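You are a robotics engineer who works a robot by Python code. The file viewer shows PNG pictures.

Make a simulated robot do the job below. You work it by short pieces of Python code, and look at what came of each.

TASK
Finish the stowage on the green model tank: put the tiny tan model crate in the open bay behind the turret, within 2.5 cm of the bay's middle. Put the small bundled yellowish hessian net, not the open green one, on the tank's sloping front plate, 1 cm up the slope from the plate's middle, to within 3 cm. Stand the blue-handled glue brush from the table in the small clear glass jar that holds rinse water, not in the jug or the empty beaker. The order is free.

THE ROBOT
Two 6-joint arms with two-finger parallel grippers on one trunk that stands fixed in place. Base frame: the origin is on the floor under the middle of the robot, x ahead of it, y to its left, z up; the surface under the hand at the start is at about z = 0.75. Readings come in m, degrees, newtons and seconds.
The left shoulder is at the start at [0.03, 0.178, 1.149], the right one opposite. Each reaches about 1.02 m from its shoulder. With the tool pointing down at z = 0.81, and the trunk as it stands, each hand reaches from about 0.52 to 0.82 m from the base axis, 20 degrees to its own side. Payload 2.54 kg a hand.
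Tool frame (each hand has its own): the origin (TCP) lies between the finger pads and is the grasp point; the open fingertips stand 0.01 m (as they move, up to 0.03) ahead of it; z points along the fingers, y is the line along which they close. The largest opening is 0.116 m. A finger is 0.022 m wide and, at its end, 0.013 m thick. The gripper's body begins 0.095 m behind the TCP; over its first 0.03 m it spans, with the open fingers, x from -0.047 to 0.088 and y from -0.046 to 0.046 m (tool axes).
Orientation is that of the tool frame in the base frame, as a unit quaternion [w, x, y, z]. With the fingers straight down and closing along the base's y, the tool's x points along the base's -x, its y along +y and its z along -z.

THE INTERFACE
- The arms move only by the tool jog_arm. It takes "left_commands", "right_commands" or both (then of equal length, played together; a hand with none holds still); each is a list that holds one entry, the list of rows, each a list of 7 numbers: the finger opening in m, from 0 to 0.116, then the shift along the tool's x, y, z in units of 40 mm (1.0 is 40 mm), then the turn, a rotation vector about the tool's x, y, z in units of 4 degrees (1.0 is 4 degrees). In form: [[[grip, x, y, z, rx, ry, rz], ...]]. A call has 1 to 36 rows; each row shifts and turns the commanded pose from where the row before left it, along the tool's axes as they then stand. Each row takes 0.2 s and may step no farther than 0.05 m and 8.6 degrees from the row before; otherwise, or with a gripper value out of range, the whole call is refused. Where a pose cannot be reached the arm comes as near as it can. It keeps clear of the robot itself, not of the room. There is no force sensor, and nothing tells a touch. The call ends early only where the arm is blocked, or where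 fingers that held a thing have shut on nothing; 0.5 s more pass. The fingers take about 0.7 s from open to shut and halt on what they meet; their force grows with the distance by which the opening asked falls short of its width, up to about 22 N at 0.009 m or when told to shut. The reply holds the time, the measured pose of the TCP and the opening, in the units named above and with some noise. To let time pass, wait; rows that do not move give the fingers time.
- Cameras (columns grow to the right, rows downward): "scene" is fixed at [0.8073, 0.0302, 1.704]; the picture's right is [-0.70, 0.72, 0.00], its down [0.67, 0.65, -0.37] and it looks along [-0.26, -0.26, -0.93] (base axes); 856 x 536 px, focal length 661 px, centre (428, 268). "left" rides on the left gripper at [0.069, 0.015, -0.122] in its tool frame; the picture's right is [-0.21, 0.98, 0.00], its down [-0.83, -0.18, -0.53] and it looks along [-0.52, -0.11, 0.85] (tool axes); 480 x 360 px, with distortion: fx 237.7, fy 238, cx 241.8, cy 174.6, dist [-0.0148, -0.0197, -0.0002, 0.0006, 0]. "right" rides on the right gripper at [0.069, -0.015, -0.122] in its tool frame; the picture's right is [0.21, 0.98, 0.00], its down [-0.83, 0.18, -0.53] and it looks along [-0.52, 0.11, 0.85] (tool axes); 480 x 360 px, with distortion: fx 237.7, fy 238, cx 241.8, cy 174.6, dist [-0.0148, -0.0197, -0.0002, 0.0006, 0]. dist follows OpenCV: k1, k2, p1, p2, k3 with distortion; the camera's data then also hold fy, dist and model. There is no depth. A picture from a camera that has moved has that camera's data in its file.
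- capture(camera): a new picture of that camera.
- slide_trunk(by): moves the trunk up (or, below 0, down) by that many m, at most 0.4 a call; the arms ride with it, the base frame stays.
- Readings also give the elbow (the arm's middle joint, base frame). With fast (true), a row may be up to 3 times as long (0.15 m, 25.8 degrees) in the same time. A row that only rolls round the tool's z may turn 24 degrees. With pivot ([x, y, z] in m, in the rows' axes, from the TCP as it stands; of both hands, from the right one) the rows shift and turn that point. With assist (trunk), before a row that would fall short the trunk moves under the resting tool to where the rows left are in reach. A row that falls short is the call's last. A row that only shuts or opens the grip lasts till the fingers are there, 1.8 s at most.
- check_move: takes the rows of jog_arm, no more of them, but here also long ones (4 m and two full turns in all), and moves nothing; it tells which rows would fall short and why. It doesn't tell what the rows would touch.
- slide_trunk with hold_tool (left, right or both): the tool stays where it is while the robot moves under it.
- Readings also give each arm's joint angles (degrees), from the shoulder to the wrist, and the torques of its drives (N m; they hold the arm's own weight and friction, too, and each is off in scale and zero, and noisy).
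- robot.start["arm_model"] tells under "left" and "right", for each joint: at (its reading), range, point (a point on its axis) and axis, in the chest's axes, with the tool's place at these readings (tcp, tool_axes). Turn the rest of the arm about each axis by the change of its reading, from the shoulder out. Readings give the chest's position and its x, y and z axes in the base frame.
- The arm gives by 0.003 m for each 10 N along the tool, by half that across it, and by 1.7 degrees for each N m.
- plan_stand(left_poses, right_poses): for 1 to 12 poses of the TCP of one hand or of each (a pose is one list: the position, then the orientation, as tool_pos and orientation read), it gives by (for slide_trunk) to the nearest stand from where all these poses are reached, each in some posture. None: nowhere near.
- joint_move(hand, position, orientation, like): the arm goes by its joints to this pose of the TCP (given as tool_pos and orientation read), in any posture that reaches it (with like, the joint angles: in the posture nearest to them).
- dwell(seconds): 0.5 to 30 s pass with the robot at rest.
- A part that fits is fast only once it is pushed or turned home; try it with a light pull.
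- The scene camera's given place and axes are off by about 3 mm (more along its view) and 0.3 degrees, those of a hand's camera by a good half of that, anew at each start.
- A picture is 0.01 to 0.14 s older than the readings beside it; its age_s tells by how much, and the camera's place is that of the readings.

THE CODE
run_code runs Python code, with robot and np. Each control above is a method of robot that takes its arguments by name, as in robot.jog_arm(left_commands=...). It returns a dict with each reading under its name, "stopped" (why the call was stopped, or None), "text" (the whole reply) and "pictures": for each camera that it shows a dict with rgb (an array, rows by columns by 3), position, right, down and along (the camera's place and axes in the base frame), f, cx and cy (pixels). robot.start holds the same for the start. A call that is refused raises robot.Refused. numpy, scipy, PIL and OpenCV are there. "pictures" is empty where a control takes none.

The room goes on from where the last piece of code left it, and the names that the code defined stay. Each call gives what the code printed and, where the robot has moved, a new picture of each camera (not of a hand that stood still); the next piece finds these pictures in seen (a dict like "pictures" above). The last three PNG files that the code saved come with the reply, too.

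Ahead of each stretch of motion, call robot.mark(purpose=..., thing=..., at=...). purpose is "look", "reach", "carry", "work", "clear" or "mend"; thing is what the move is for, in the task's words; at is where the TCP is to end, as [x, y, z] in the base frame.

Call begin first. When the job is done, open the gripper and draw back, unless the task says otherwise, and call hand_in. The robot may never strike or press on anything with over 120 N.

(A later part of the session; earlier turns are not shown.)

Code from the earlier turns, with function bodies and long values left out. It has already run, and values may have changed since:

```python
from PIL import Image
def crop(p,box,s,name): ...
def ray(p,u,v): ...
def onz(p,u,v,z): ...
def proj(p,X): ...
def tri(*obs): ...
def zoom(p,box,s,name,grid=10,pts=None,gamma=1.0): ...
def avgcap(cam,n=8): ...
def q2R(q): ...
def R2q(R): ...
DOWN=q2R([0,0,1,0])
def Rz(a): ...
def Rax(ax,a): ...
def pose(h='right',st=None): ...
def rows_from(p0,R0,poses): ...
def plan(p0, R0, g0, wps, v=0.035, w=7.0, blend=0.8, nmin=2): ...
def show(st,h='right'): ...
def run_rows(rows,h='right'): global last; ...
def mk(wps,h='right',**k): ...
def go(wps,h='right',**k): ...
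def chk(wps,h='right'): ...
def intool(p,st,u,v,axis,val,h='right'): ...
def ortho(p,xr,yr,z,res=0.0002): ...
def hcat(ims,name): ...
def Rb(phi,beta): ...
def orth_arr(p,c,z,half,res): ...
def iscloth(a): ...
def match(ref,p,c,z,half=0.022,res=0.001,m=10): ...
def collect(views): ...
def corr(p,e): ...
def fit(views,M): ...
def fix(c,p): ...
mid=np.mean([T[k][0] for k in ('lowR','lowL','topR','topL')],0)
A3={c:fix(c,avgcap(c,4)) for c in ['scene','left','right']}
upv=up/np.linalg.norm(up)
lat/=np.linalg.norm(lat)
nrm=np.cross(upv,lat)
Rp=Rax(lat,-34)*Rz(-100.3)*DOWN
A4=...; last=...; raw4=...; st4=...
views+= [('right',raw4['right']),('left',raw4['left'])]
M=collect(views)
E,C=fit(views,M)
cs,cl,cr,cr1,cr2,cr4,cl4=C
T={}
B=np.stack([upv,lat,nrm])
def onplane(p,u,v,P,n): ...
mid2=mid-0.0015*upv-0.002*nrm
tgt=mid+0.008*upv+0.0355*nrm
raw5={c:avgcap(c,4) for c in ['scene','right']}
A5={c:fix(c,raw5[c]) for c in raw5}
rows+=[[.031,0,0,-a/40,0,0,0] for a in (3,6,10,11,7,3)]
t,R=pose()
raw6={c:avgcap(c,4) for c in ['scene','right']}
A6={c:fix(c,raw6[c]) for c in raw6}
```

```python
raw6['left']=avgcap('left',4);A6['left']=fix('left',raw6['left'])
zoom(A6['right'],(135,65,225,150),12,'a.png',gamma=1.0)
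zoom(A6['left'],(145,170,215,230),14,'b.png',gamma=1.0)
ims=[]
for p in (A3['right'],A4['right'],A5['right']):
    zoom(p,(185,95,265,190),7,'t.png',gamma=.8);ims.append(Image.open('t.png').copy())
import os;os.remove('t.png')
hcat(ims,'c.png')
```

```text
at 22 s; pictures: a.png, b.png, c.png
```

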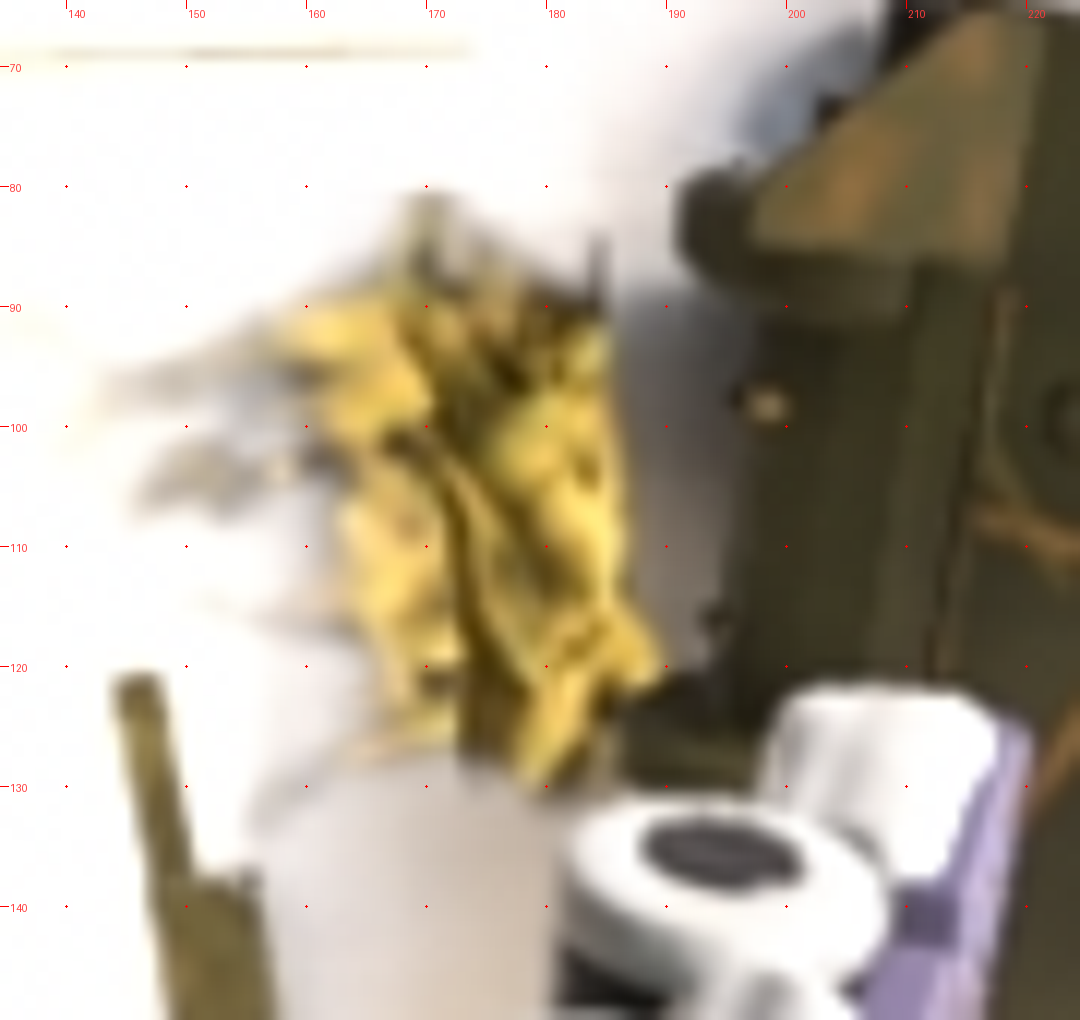

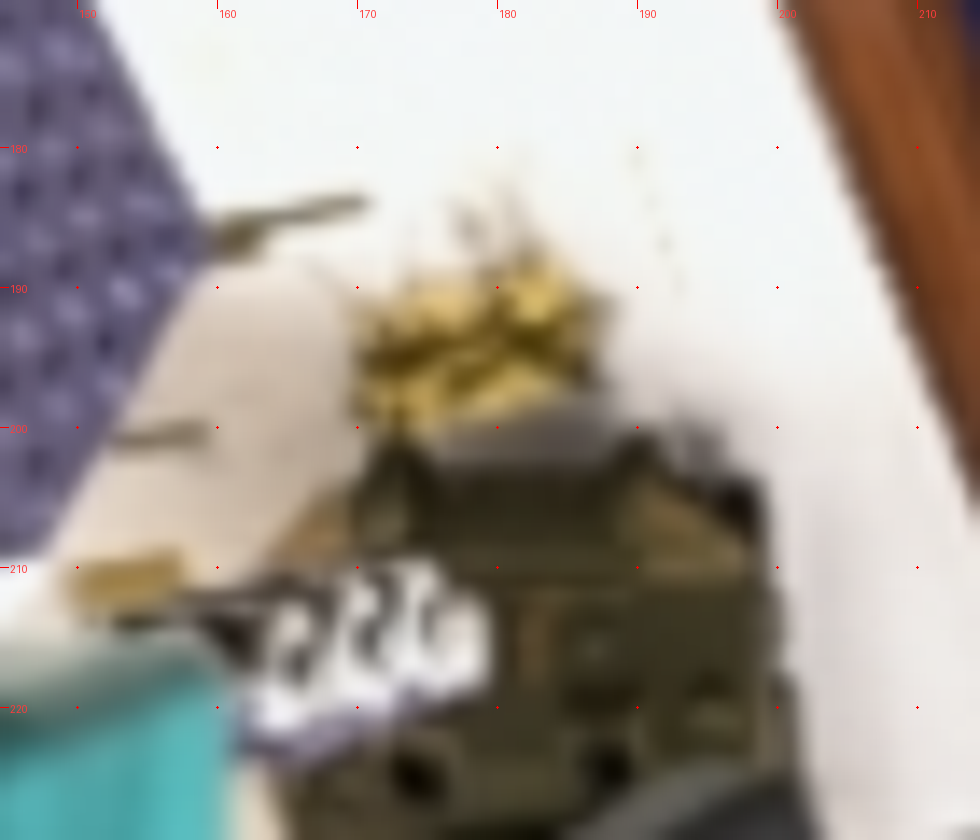

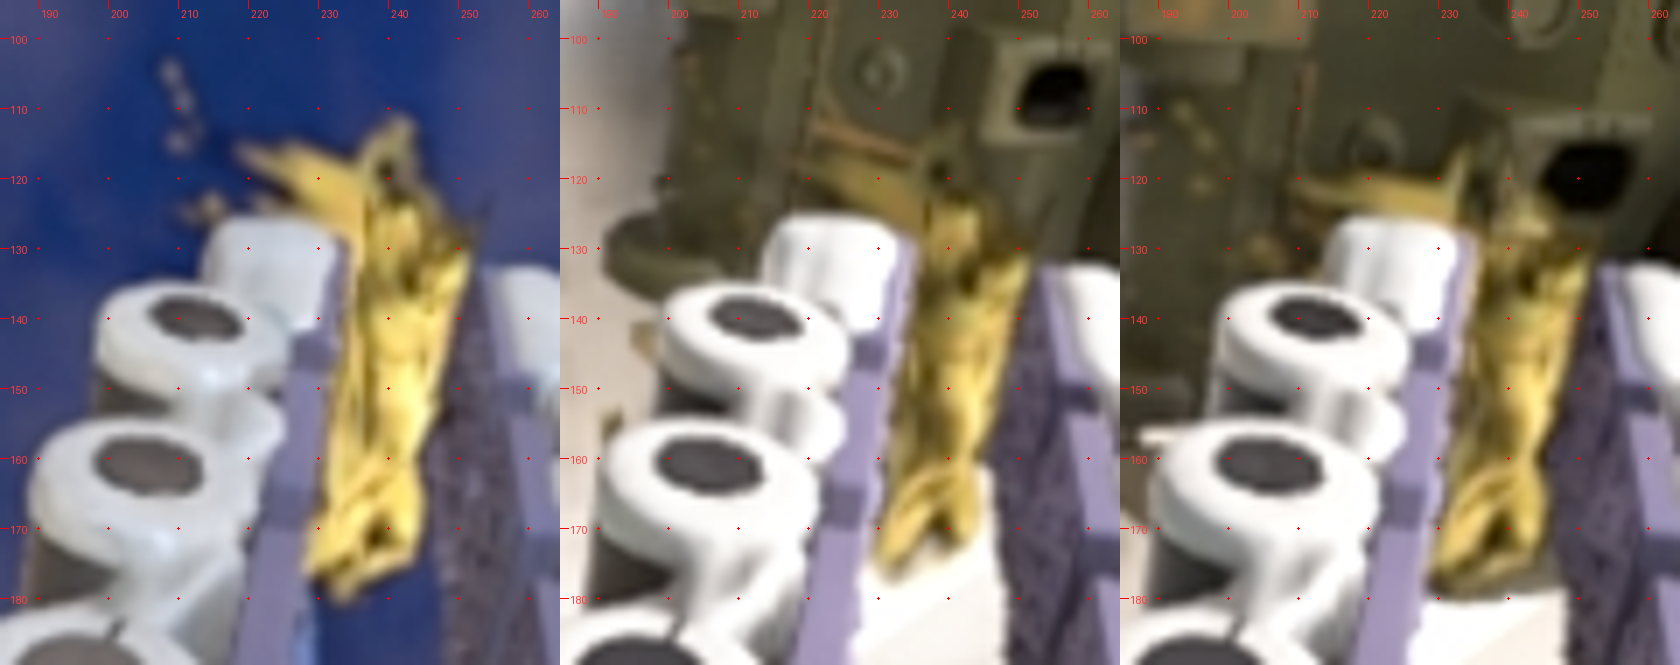

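```python
r6,l6,s6=A6['right'],A6['left'],A6['scene']
print('end tuft',tri((r6,170,81),(l6,188.5,191)))
print('bright1',tri((r6,165,93),(l6,182.5,189.7),(s6,486.5,427)))
print('bright2',tri((r6,166.5,112),(l6,175.5,190.7)))
print('centre',tri((r6,175,108),(l6,178,194)))
print('back +y corner',tri((r6,183.5,93.5),(l6,185.5,196.5),(s6,478.5,433.5)))
print('back -y corner',tri((r6,188.5,120),(l6,173,200)))
print('front -y corner',tri((r6,178.5,129),(l6,170,197)))
print('ridge',tri((r6,184,107),(l6,180,198)))
print('loose part end',tri((r6,146,121),(l6,170.5,183.8),(cs,483,406)))
print('nose L',tri((r6,191,83),(l6,190,200.3),(cs,484.5,438.5)))
print('nose R',tri((cr4,191,130.5),(cl,204,194.5),(cs,469.5,416.5)))
print('nose mid',tri((r6,195.5,98),(cs,478.5,435)))
print('board corners',tri((cs,445,315),(cl,147,161.5),(cr,329.5,140)),tri((cs,552,408),(r6,23,36),(cr,427,159)))
print('thin stick',tri((cs,491.5,442.3),(r6,173.5,69)))
hcat([ortho(p,(.59,.70),(-.06,.03),.770) for p in (s6,l6,r6)],'a.png')
```

```text
end tuft (array([0.6589, 0.0037, 0.7556]), [0.0002, 0.0002])
bright1 (array([ 0.6496, -0.004 ,  0.7624]), [0.0015, 0.0013, 0.0005])
bright2 (array([ 0.6526, -0.0241,  0.7547]), [0.0, 0.0])
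centre (array([ 0.6598, -0.0201,  0.7585]), [0.0, 0.0])
back +y corner (array([ 0.665 , -0.0045,  0.7662]), [0.0011, 0.0015, 0.0014])
back -y corner (array([ 0.6712, -0.0344,  0.7609]), [0.001, 0.001])
front -y corner (array([ 0.6578, -0.0361,  0.7677]), [0.0006, 0.0006])
ridge (array([ 0.6652, -0.0161,  0.7672]), [0.0006, 0.0006])
loose part end (array([ 0.6311, -0.0267,  0.7589]), [0.0011, 0.0008, 0.0007])
nose L (array([0.6667, 0.0075, 0.7801]), [0.0012, 0.0018, 0.0025])
nose R (array([ 0.6585, -0.0287,  0.7807]), [0.0008, 0.0006, 0.0007])
nose mid (array([ 0.6686, -0.0031,  0.7855]), [0.0004, 0.0004])
board corners (array([ 0.5747, -0.1495,  0.7399]), [0.0149, 0.0148, 0.0027]) (array([0.5662, 0.0445, 0.7612]), [0.0011, 0.0029, 0.0019])
thin stick (array([0.66  , 0.0153, 0.7641]), [0.0, 0.0])
at 22 s; pictures: a.png
```

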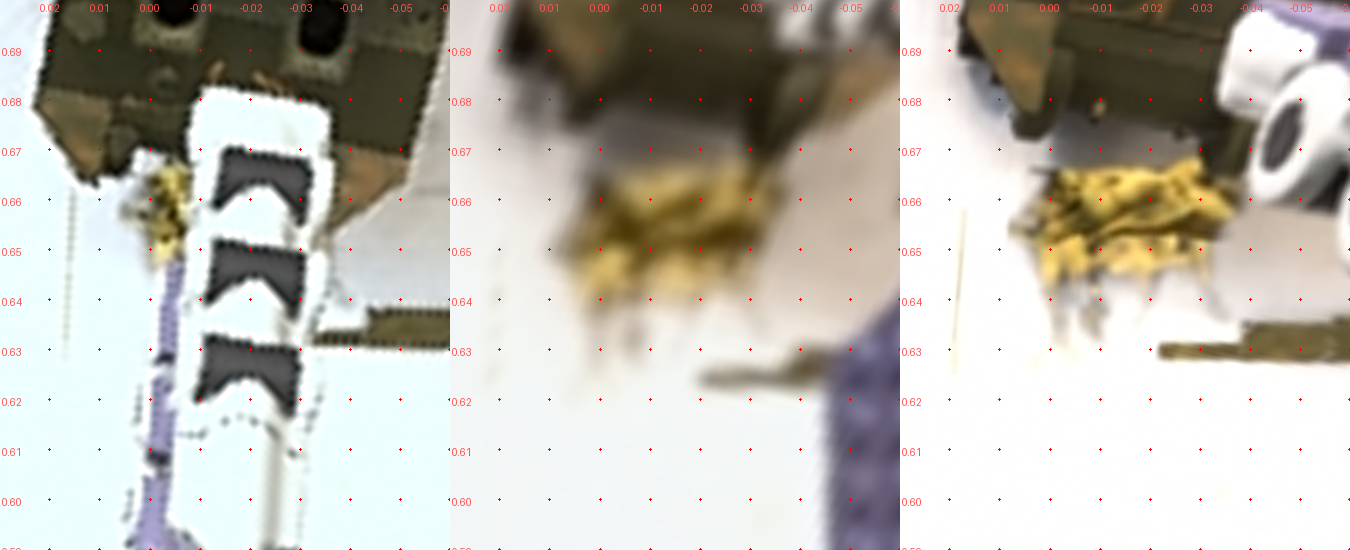

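```python
def Rl(yaw,lean): return Rz(yaw)*Rax([0,1,0],-lean)*DOWN
Rg=Rl(-6,10)
robot.mark(purpose='mend',thing='small bundled yellowish hessian net',at=[0.644,-0.016,0.79])
go([([.633,-.0155,.85],Rg,.054)],w=7.5)
st7=last
raw7={c:avgcap(c,5) for c in ['scene','left','right']}
A7={c:fix(c,raw7[c]) for c in raw7}
zoom(A7['right'],(185,70,305,190),9,'a.png',gamma=.9)
zoom(A7['left'],(145,170,215,240),13,'b.png')
zoom(A7['scene'],(440,385,520,465),12,'c.png',gamma=.9)
```

```text
t 25.6 stop None pos [ 0.6326 -0.0169  0.8486] z [ 0.174 -0.023 -0.984] x [-0.98   0.098 -0.176] open 0.0531 
  j [-16.6, 54.3, 0.0, 143.3, -4.2, 80.6, 22.7] tq [0.64, -32.47, -2.38, -12.47, -0.1, -0.16, -0.1] chest [0.0025, 0.0001, 1.1476]
at 26 s; pictures: scene, right, a.png, b.png, c.png
```

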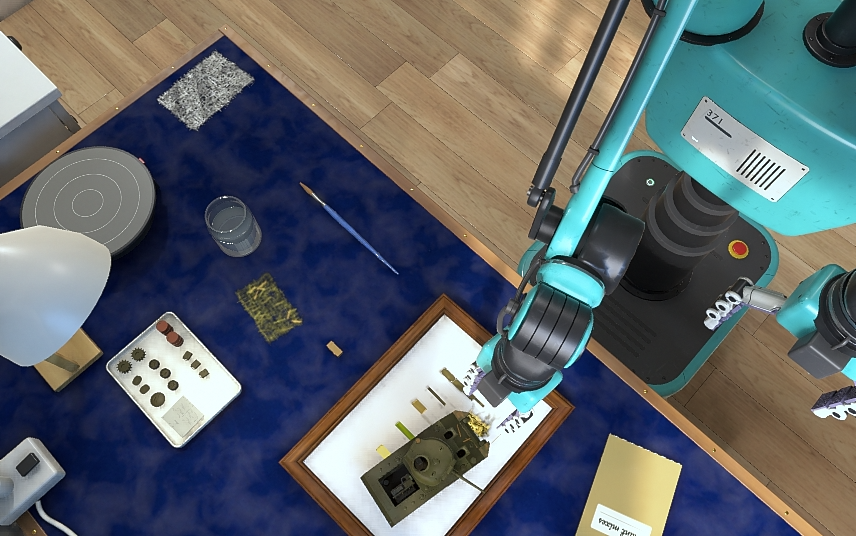

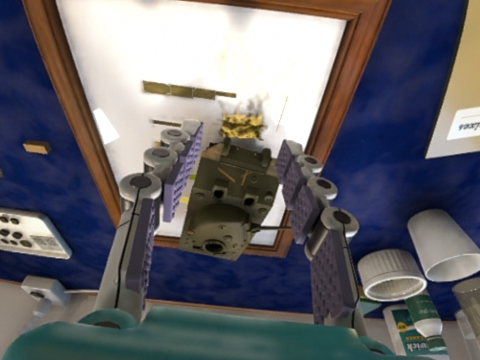

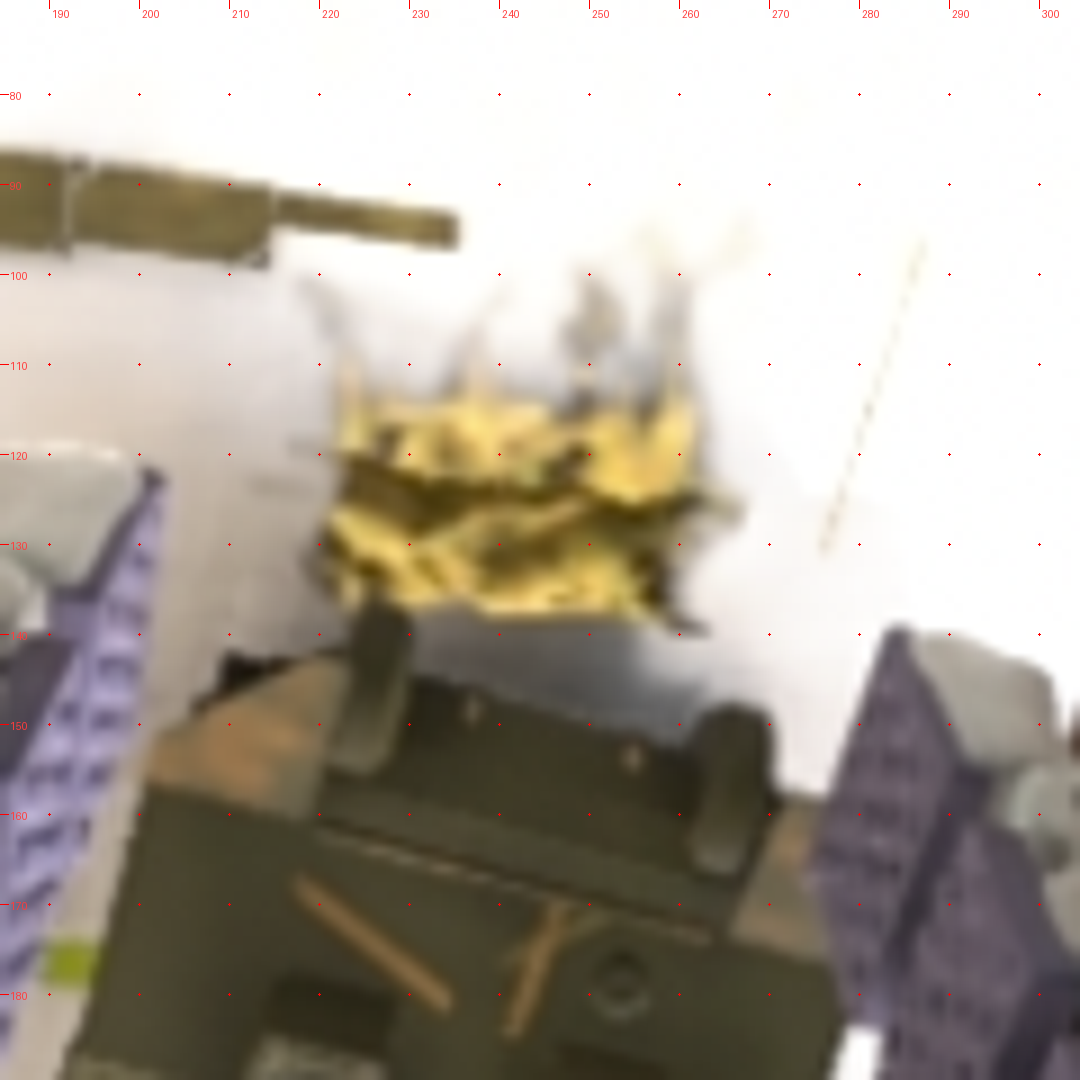

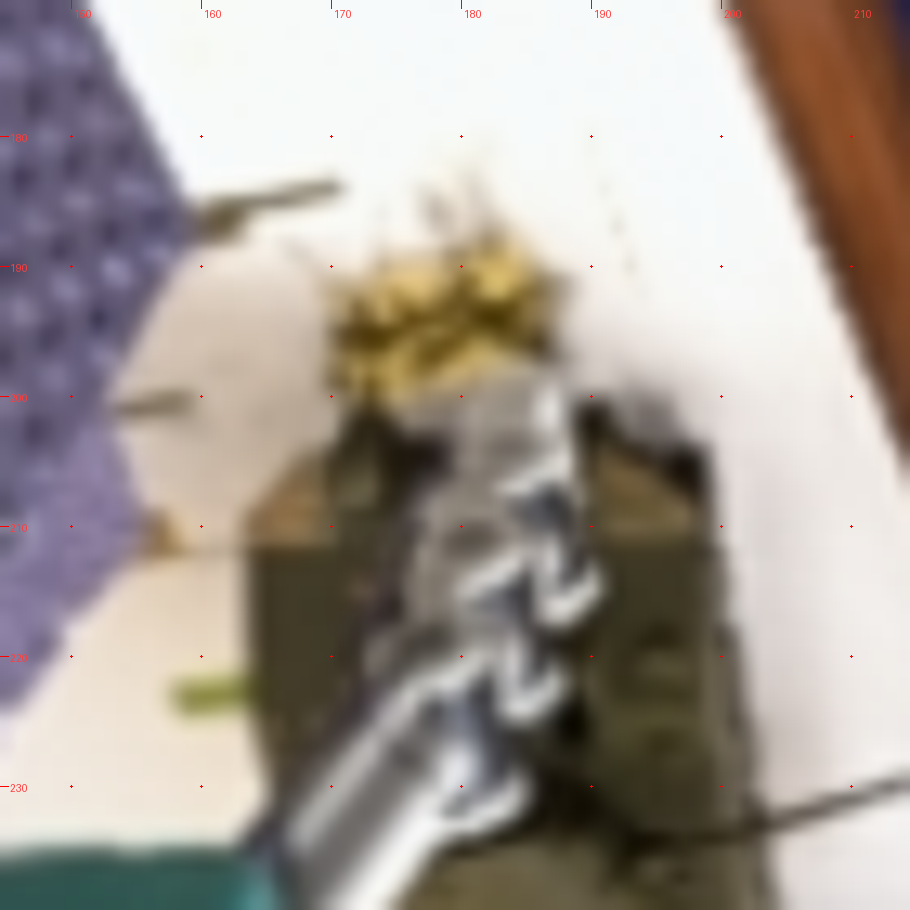

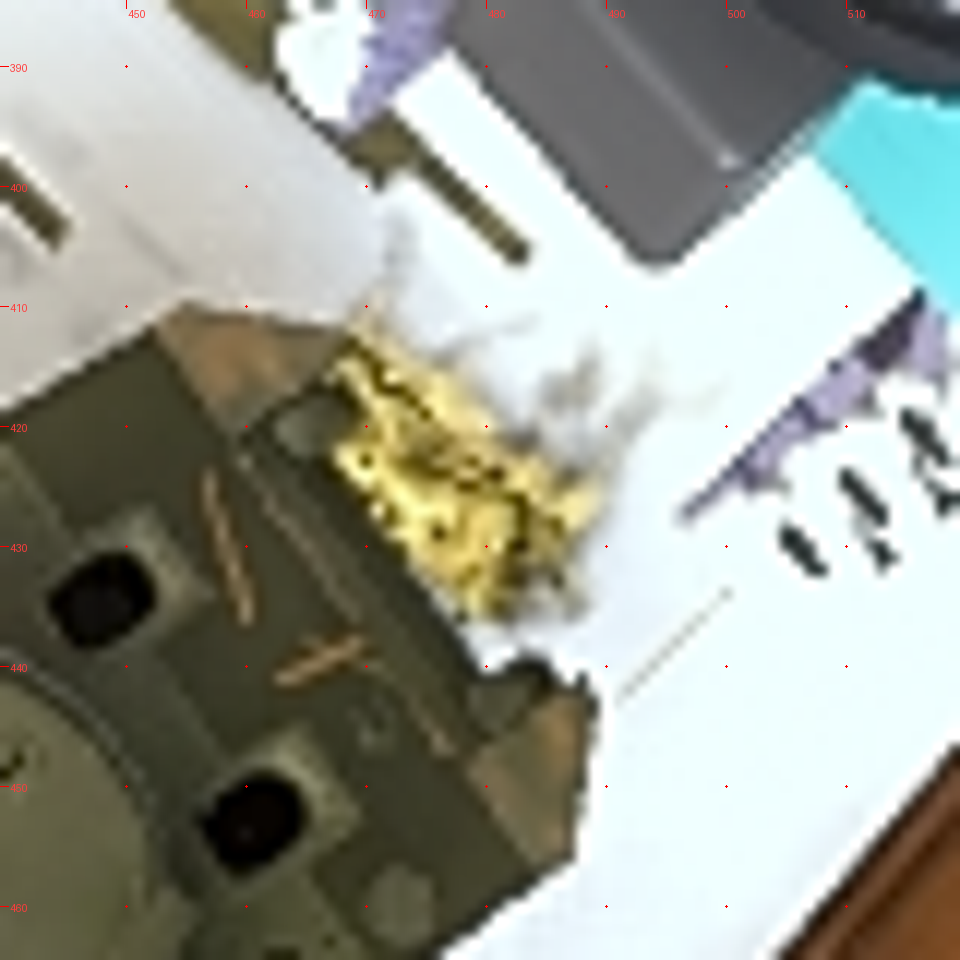

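```python
views+= [('right',raw6['right']),('right',raw7['right'])];M=collect(views);print([sum(m[0]==k for m in M) for k in range(len(views))])
E,C=fit(views,M);cs,cl,cr,cr1,cr2,cr4,cl4,cr6,cr7=C
s7=dict(cs);s7['rgb']=raw7['scene']['rgb']
print('loose end',tri((cr7,235.3,95.3),(cr6,146,120.7),(cs,483,406)))
print('loose corner',tri((cr7,214.5,99.3),(cs,471,400)))
print('thin',tri((cr7,276,130.5),(cs,491.3,442.5),(cr6,173.5,69)))
print('tuft',tri((cr7,267,126.5),(cr6,170,81),(cs,487.5,435.5)))
print('bright1',tri((cr7,259.5,117),(cs,487.5,426.5)))
print('front -y strand root',tri((cr7,223.5,115),(cs,470.5,411.5)))
print('-y top corner',tri((cr7,221.5,127),(cs,467.5,415),(cr6,178.5,129.5)))
print('+y back top',tri((cr7,254.5,135.5),(cs,479,434.5),(cr6,183.5,93.5)))
print('tow L',tri((cr7,254.8,153.8),(cr6,198.5,98.3)))
print('fender tip R',tri((cr7,222,142.5),(cs,468.7,412.5)))
print('fender corner R',tri((cr7,201.5,151.5),(cs,455,409.7)))
print('plate low R',tri((cr7,201,156.5),(cs,452.3,411.8)))
print('hull corner',tri((cr7,219.3,160.5),(cs,458.7,420.3)))
t,R=pose()
for a,b in (((199.5,150),(468.7,395.3)),((274.5,166),(496,428)),((283.5,139),(508,416))):
    X=tri((cr7,*a),(cs,*b));print('tip',X,R.inv().apply(X[0]-t).round(4))
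hcat([ortho(p,(.61,.70),(-.06,.03),.766) for p in (s7,cr7,cr6)],'a.png')
zoom(cr7,(170,130,290,270),8,'b.png',gamma=.6)
```

```text
[0, 52, 104, 39, 18, 22, 17, 38, 16]
rms 0.7313123972704183
[[ 0.0024 -0.0015  0.0021  0.0003  0.0023  0.0002]
 [ 0.0003  0.      0.0002 -0.0029  0.0012 -0.0005]
 [ 0.0015  0.0001  0.0024 -0.0026  0.0015 -0.0028]]
table,pad,tip0,tip1 [0.7496 0.0011 0.0111 0.0306] [0.0009 0.0003 0.0012 0.0014]
loose end (array([ 0.6309, -0.0256,  0.7608]), [0.0006, 0.0003, 0.0004])
loose corner (array([ 0.6366, -0.0433,  0.7608]), [0.0007, 0.0007])
thin (array([0.66  , 0.0158, 0.7614]), [0.0007, 0.0005, 0.0008])
tuft (array([0.6564, 0.0062, 0.7616]), [0.0008, 0.0005, 0.0005])
bright1 (array([ 0.6477, -0.0019,  0.7615]), [0.0004, 0.0004])
front -y strand root (array([ 0.6493, -0.0336,  0.763 ]), [0.0002, 0.0002])
-y top corner (array([ 0.6564, -0.0338,  0.772 ]), [0.0004, 0.0015, 0.0011])
+y back top (array([ 0.6647, -0.0037,  0.767 ]), [0.0007, 0.0005, 0.0008])
tow L (array([ 0.67  , -0.0023,  0.7872]), [0.0002, 0.0002])
fender tip R (array([ 0.6571, -0.0317,  0.7942]), [0.0004, 0.0004])
fender corner R (array([ 0.6676, -0.0479,  0.7958]), [0.0001, 0.0001])
plate low R (array([ 0.6723, -0.0483,  0.7966]), [0.0002, 0.0002])
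hull corner (array([ 0.6745, -0.0335,  0.7965]), [0.0011, 0.0011])
tip (array([ 0.6452, -0.045 ,  0.8231]), [0.0005, 0.0005]) [-0.0106 -0.0266  0.0279]
tip (array([0.6516, 0.0093, 0.8231]), [0.0002, 0.0002]) [-0.0116  0.0281  0.0278]
tip (array([0.6288, 0.0104, 0.822 ]), [0.0004, 0.0004]) [0.0111 0.0269 0.0249]
at 26 s; pictures: a.png, b.png
```

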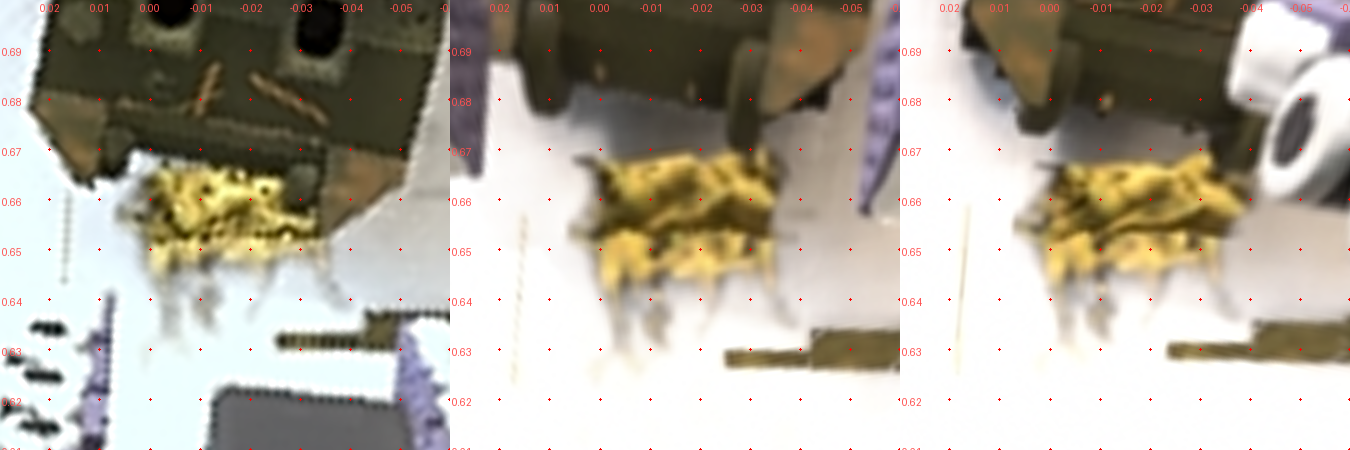

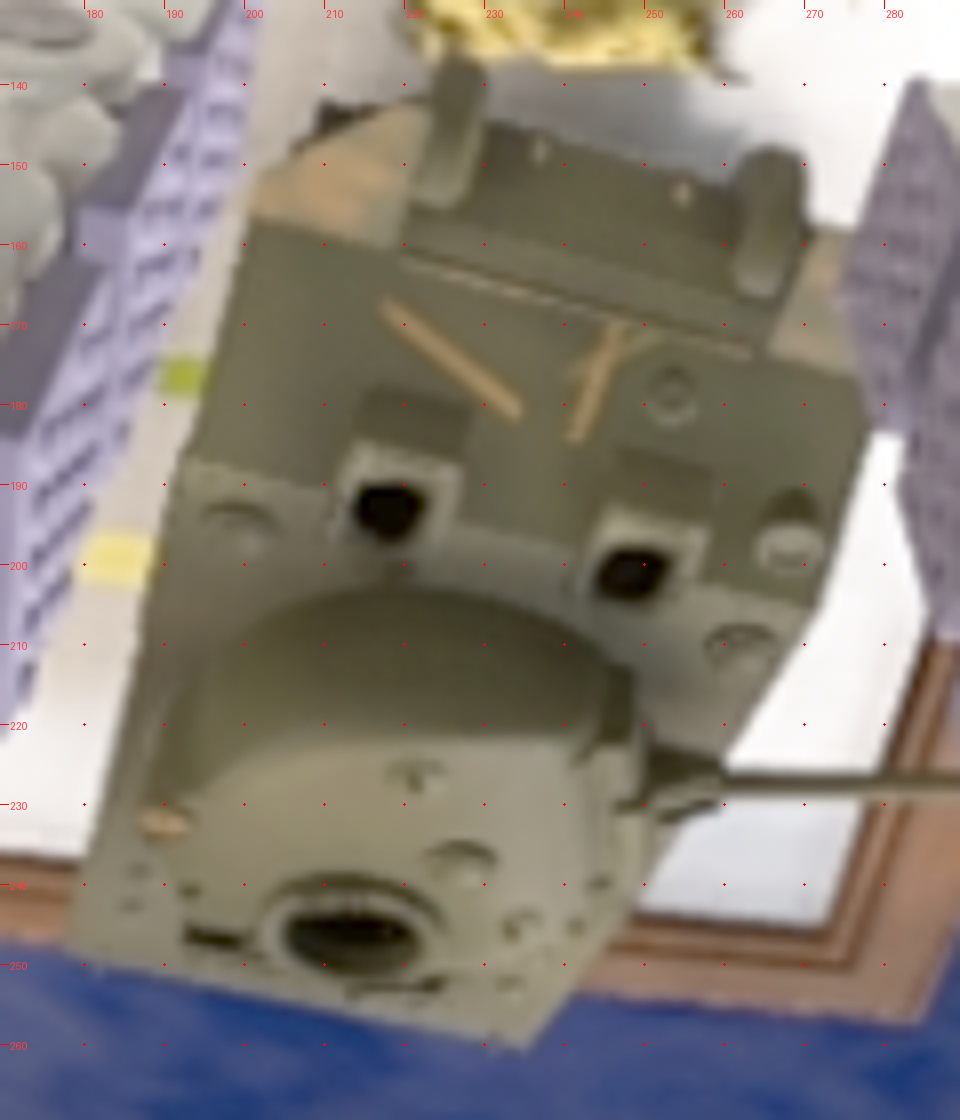

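```python
robot.mark(purpose='mend',thing='small bundled yellowish hessian net',at=[0.6452,-0.017,0.7928])
go([([.6452,-.017,.7928],Rg,.047)],v=0.016)
def snap(cams=('scene','right'),n=4):
    raw={c:avgcap(c,n) for c in cams};return raw,{c:fix(c,raw[c]) for c in raw}
st8=last;raw8,A8=snap()
zoom(A8['right'],(185,90,305,200),9,'a.png',gamma=.9)
zoom(A8['scene'],(440,385,520,465),12,'c.png',gamma=.9)
```

```text
t 27.3 stop None pos [ 0.6472 -0.0175  0.7939] z [ 0.171 -0.017 -0.985] x [-0.98   0.101 -0.172] open 0.0472 
  j [-16.0, 62.8, 0.0, 146.4, -3.6, 80.6, 22.2] tq [0.89, -33.01, -2.24, -12.46, -0.09, -0.02, 0.0] chest [0.0026, 0.0001, 1.1476]
at 27 s; pictures: scene, right, a.png, c.png
```

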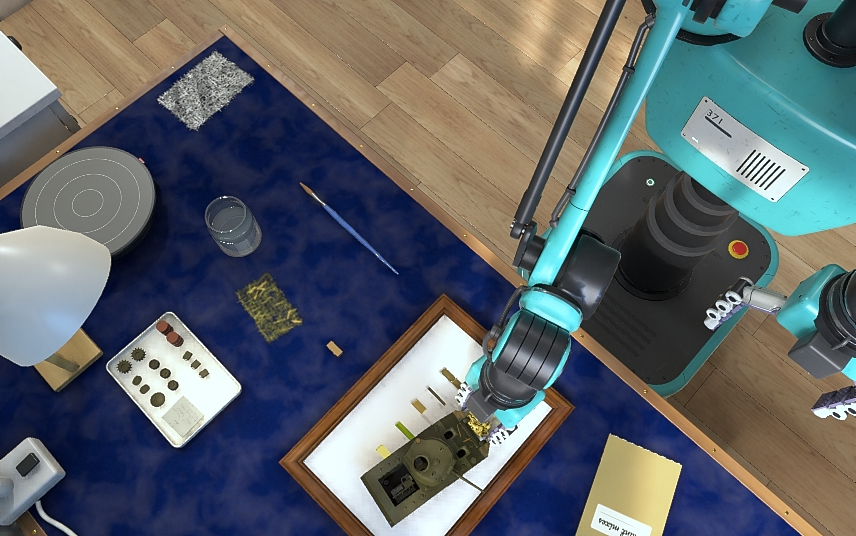

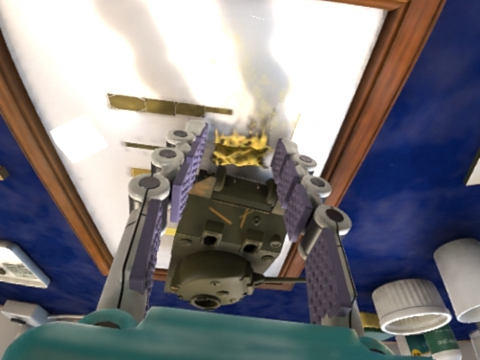

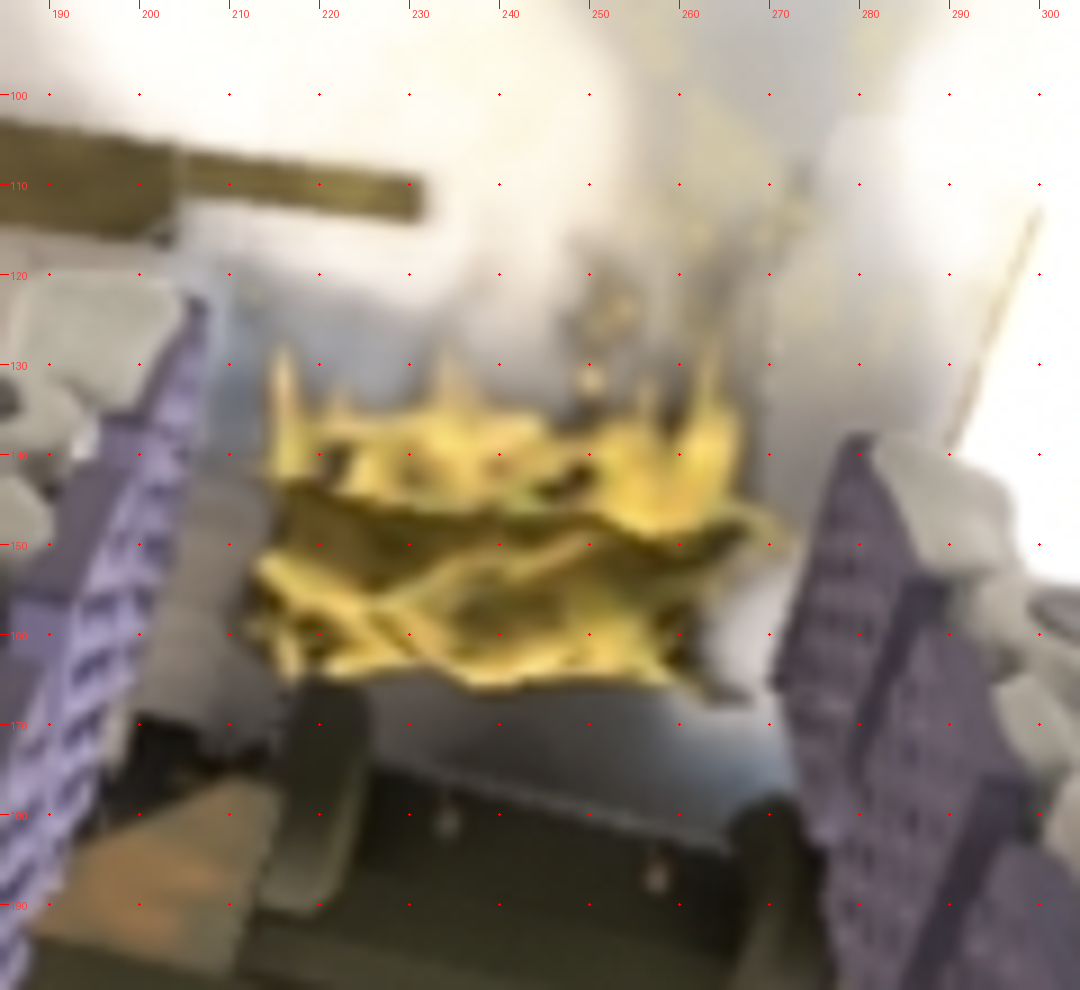

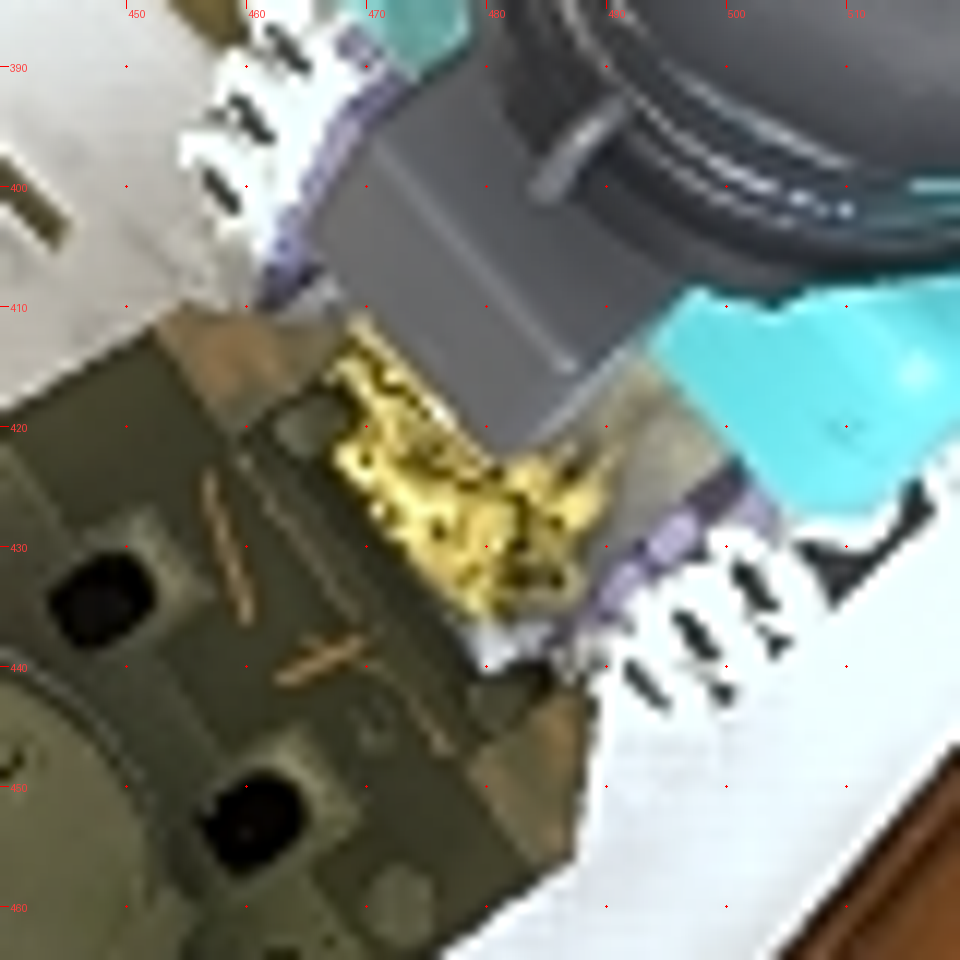

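```python
rows=[[.04,.02,0,.012,0,0,0],[.033,.015,0,.01,0,0,0],[.025,0,0,0,0,0,0]]
run_rows(rows)
st9=last;raw9,A9=snap()
zoom(A9['right'],(185,90,305,200),9,'a.png',gamma=.9)
zoom(A9['scene'],(440,385,520,465),12,'c.png',gamma=.9)
```

```text
t 37.9 stop None pos [ 0.6446 -0.0166  0.7928] z [ 0.169 -0.017 -0.986] x [-0.98   0.101 -0.17 ] open 0.0243 
  j [-16.2, 62.8, 0.0, 146.6, -3.8, 80.8, 22.3] tq [1.02, -32.7, -2.33, -11.93, 0.06, -0.02, -0.03] chest [0.0025, 0.0001, 1.1476]
at 38 s; pictures: scene, right, a.png, c.png
```

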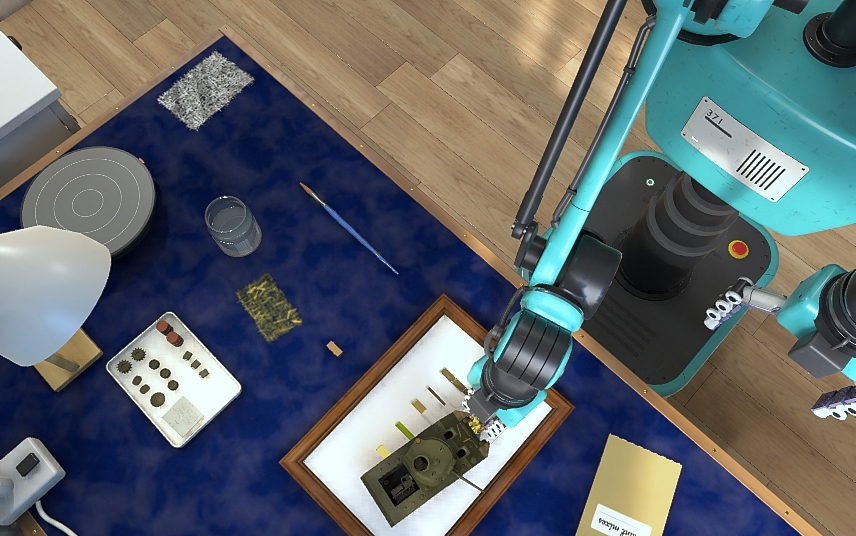

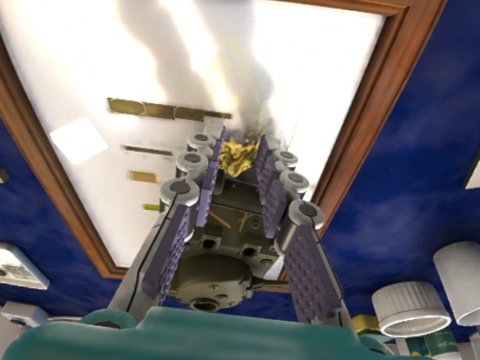

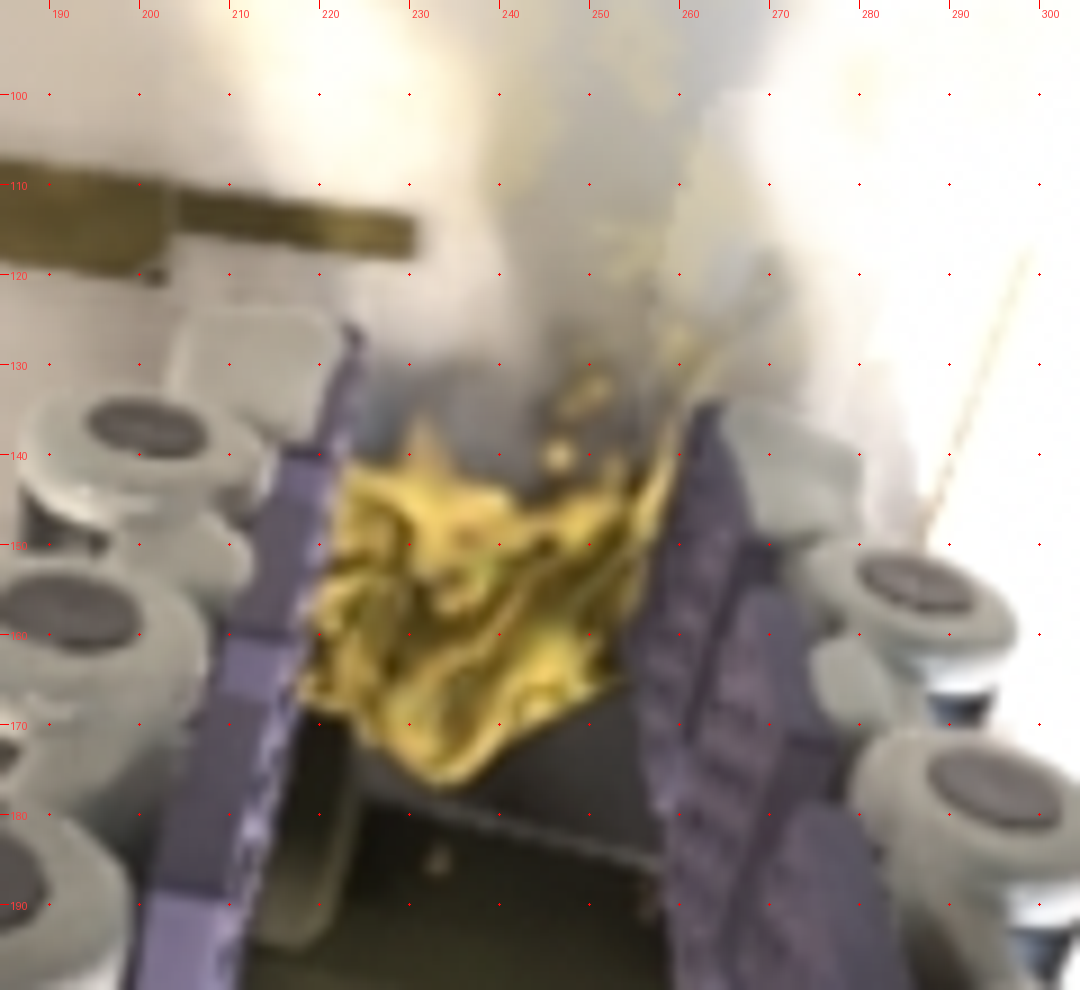

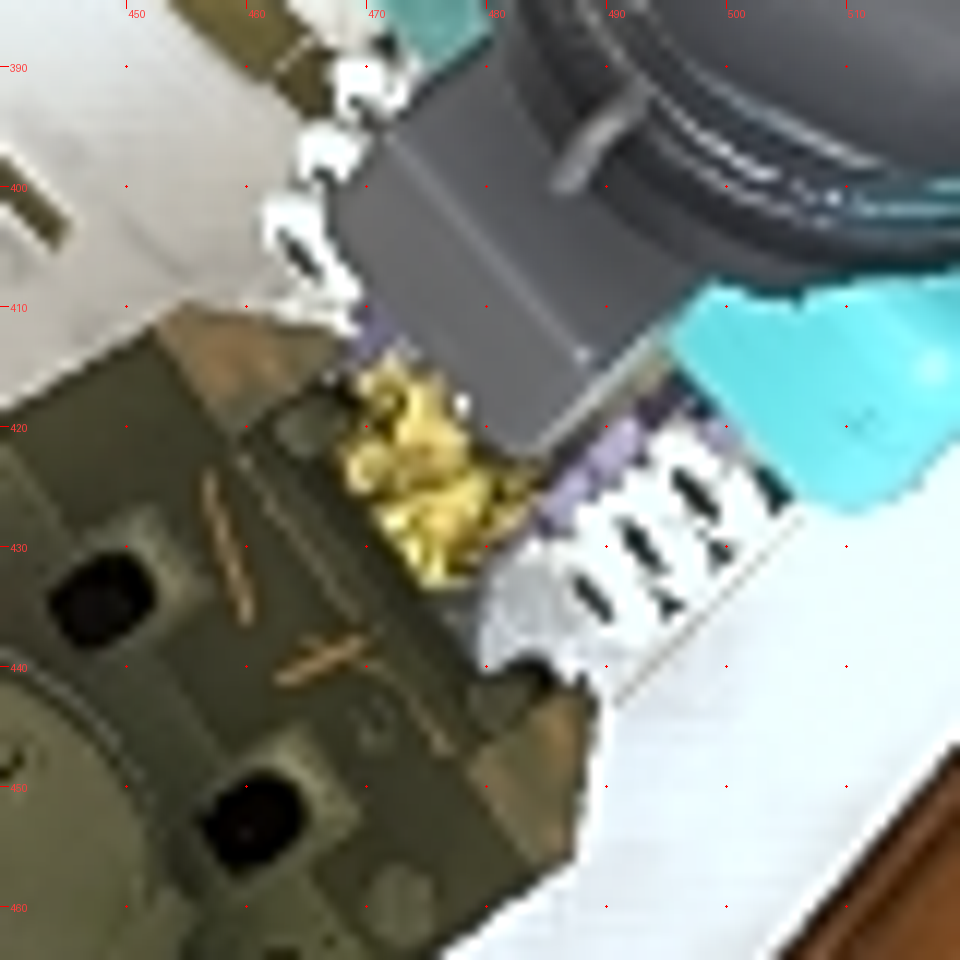

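```python
robot.mark(purpose='mend',thing='small bundled yellowish hessian net',at=[0.688,-0.016,0.845])
Rg2=Rl(-9,8)
go([([.634,-.0155,.801],Rg,.025),([.631,-.015,.825],Rg,.025),([.645,-.012,.862],Rg2,.025)],v=0.014,blend=0.5)
st10=last;raw10,A10=snap(('scene','right','left'))
zoom(A10['right'],(185,100,305,220),8,'a.png',gamma=.8)
zoom(A10['left'],(145,180,215,250),13,'b.png')
zoom(A10['scene'],(440,385,520,465),12,'c.png',gamma=.9)
```

```text
t 40.1 stop None pos [ 0.6454 -0.0128  0.8623] z [ 0.14  -0.021 -0.99 ] x [-0.977  0.156 -0.142] open 0.0243 
  j [-16.4, 54.4, 0.0, 139.0, -3.5, 82.4, 25.6] tq [1.7, -33.04, -2.34, -13.68, -0.03, -0.1, -0.08] chest [0.0025, 0.0001, 1.1476]
at 41 s; pictures: scene, right, a.png, b.png, c.png
```

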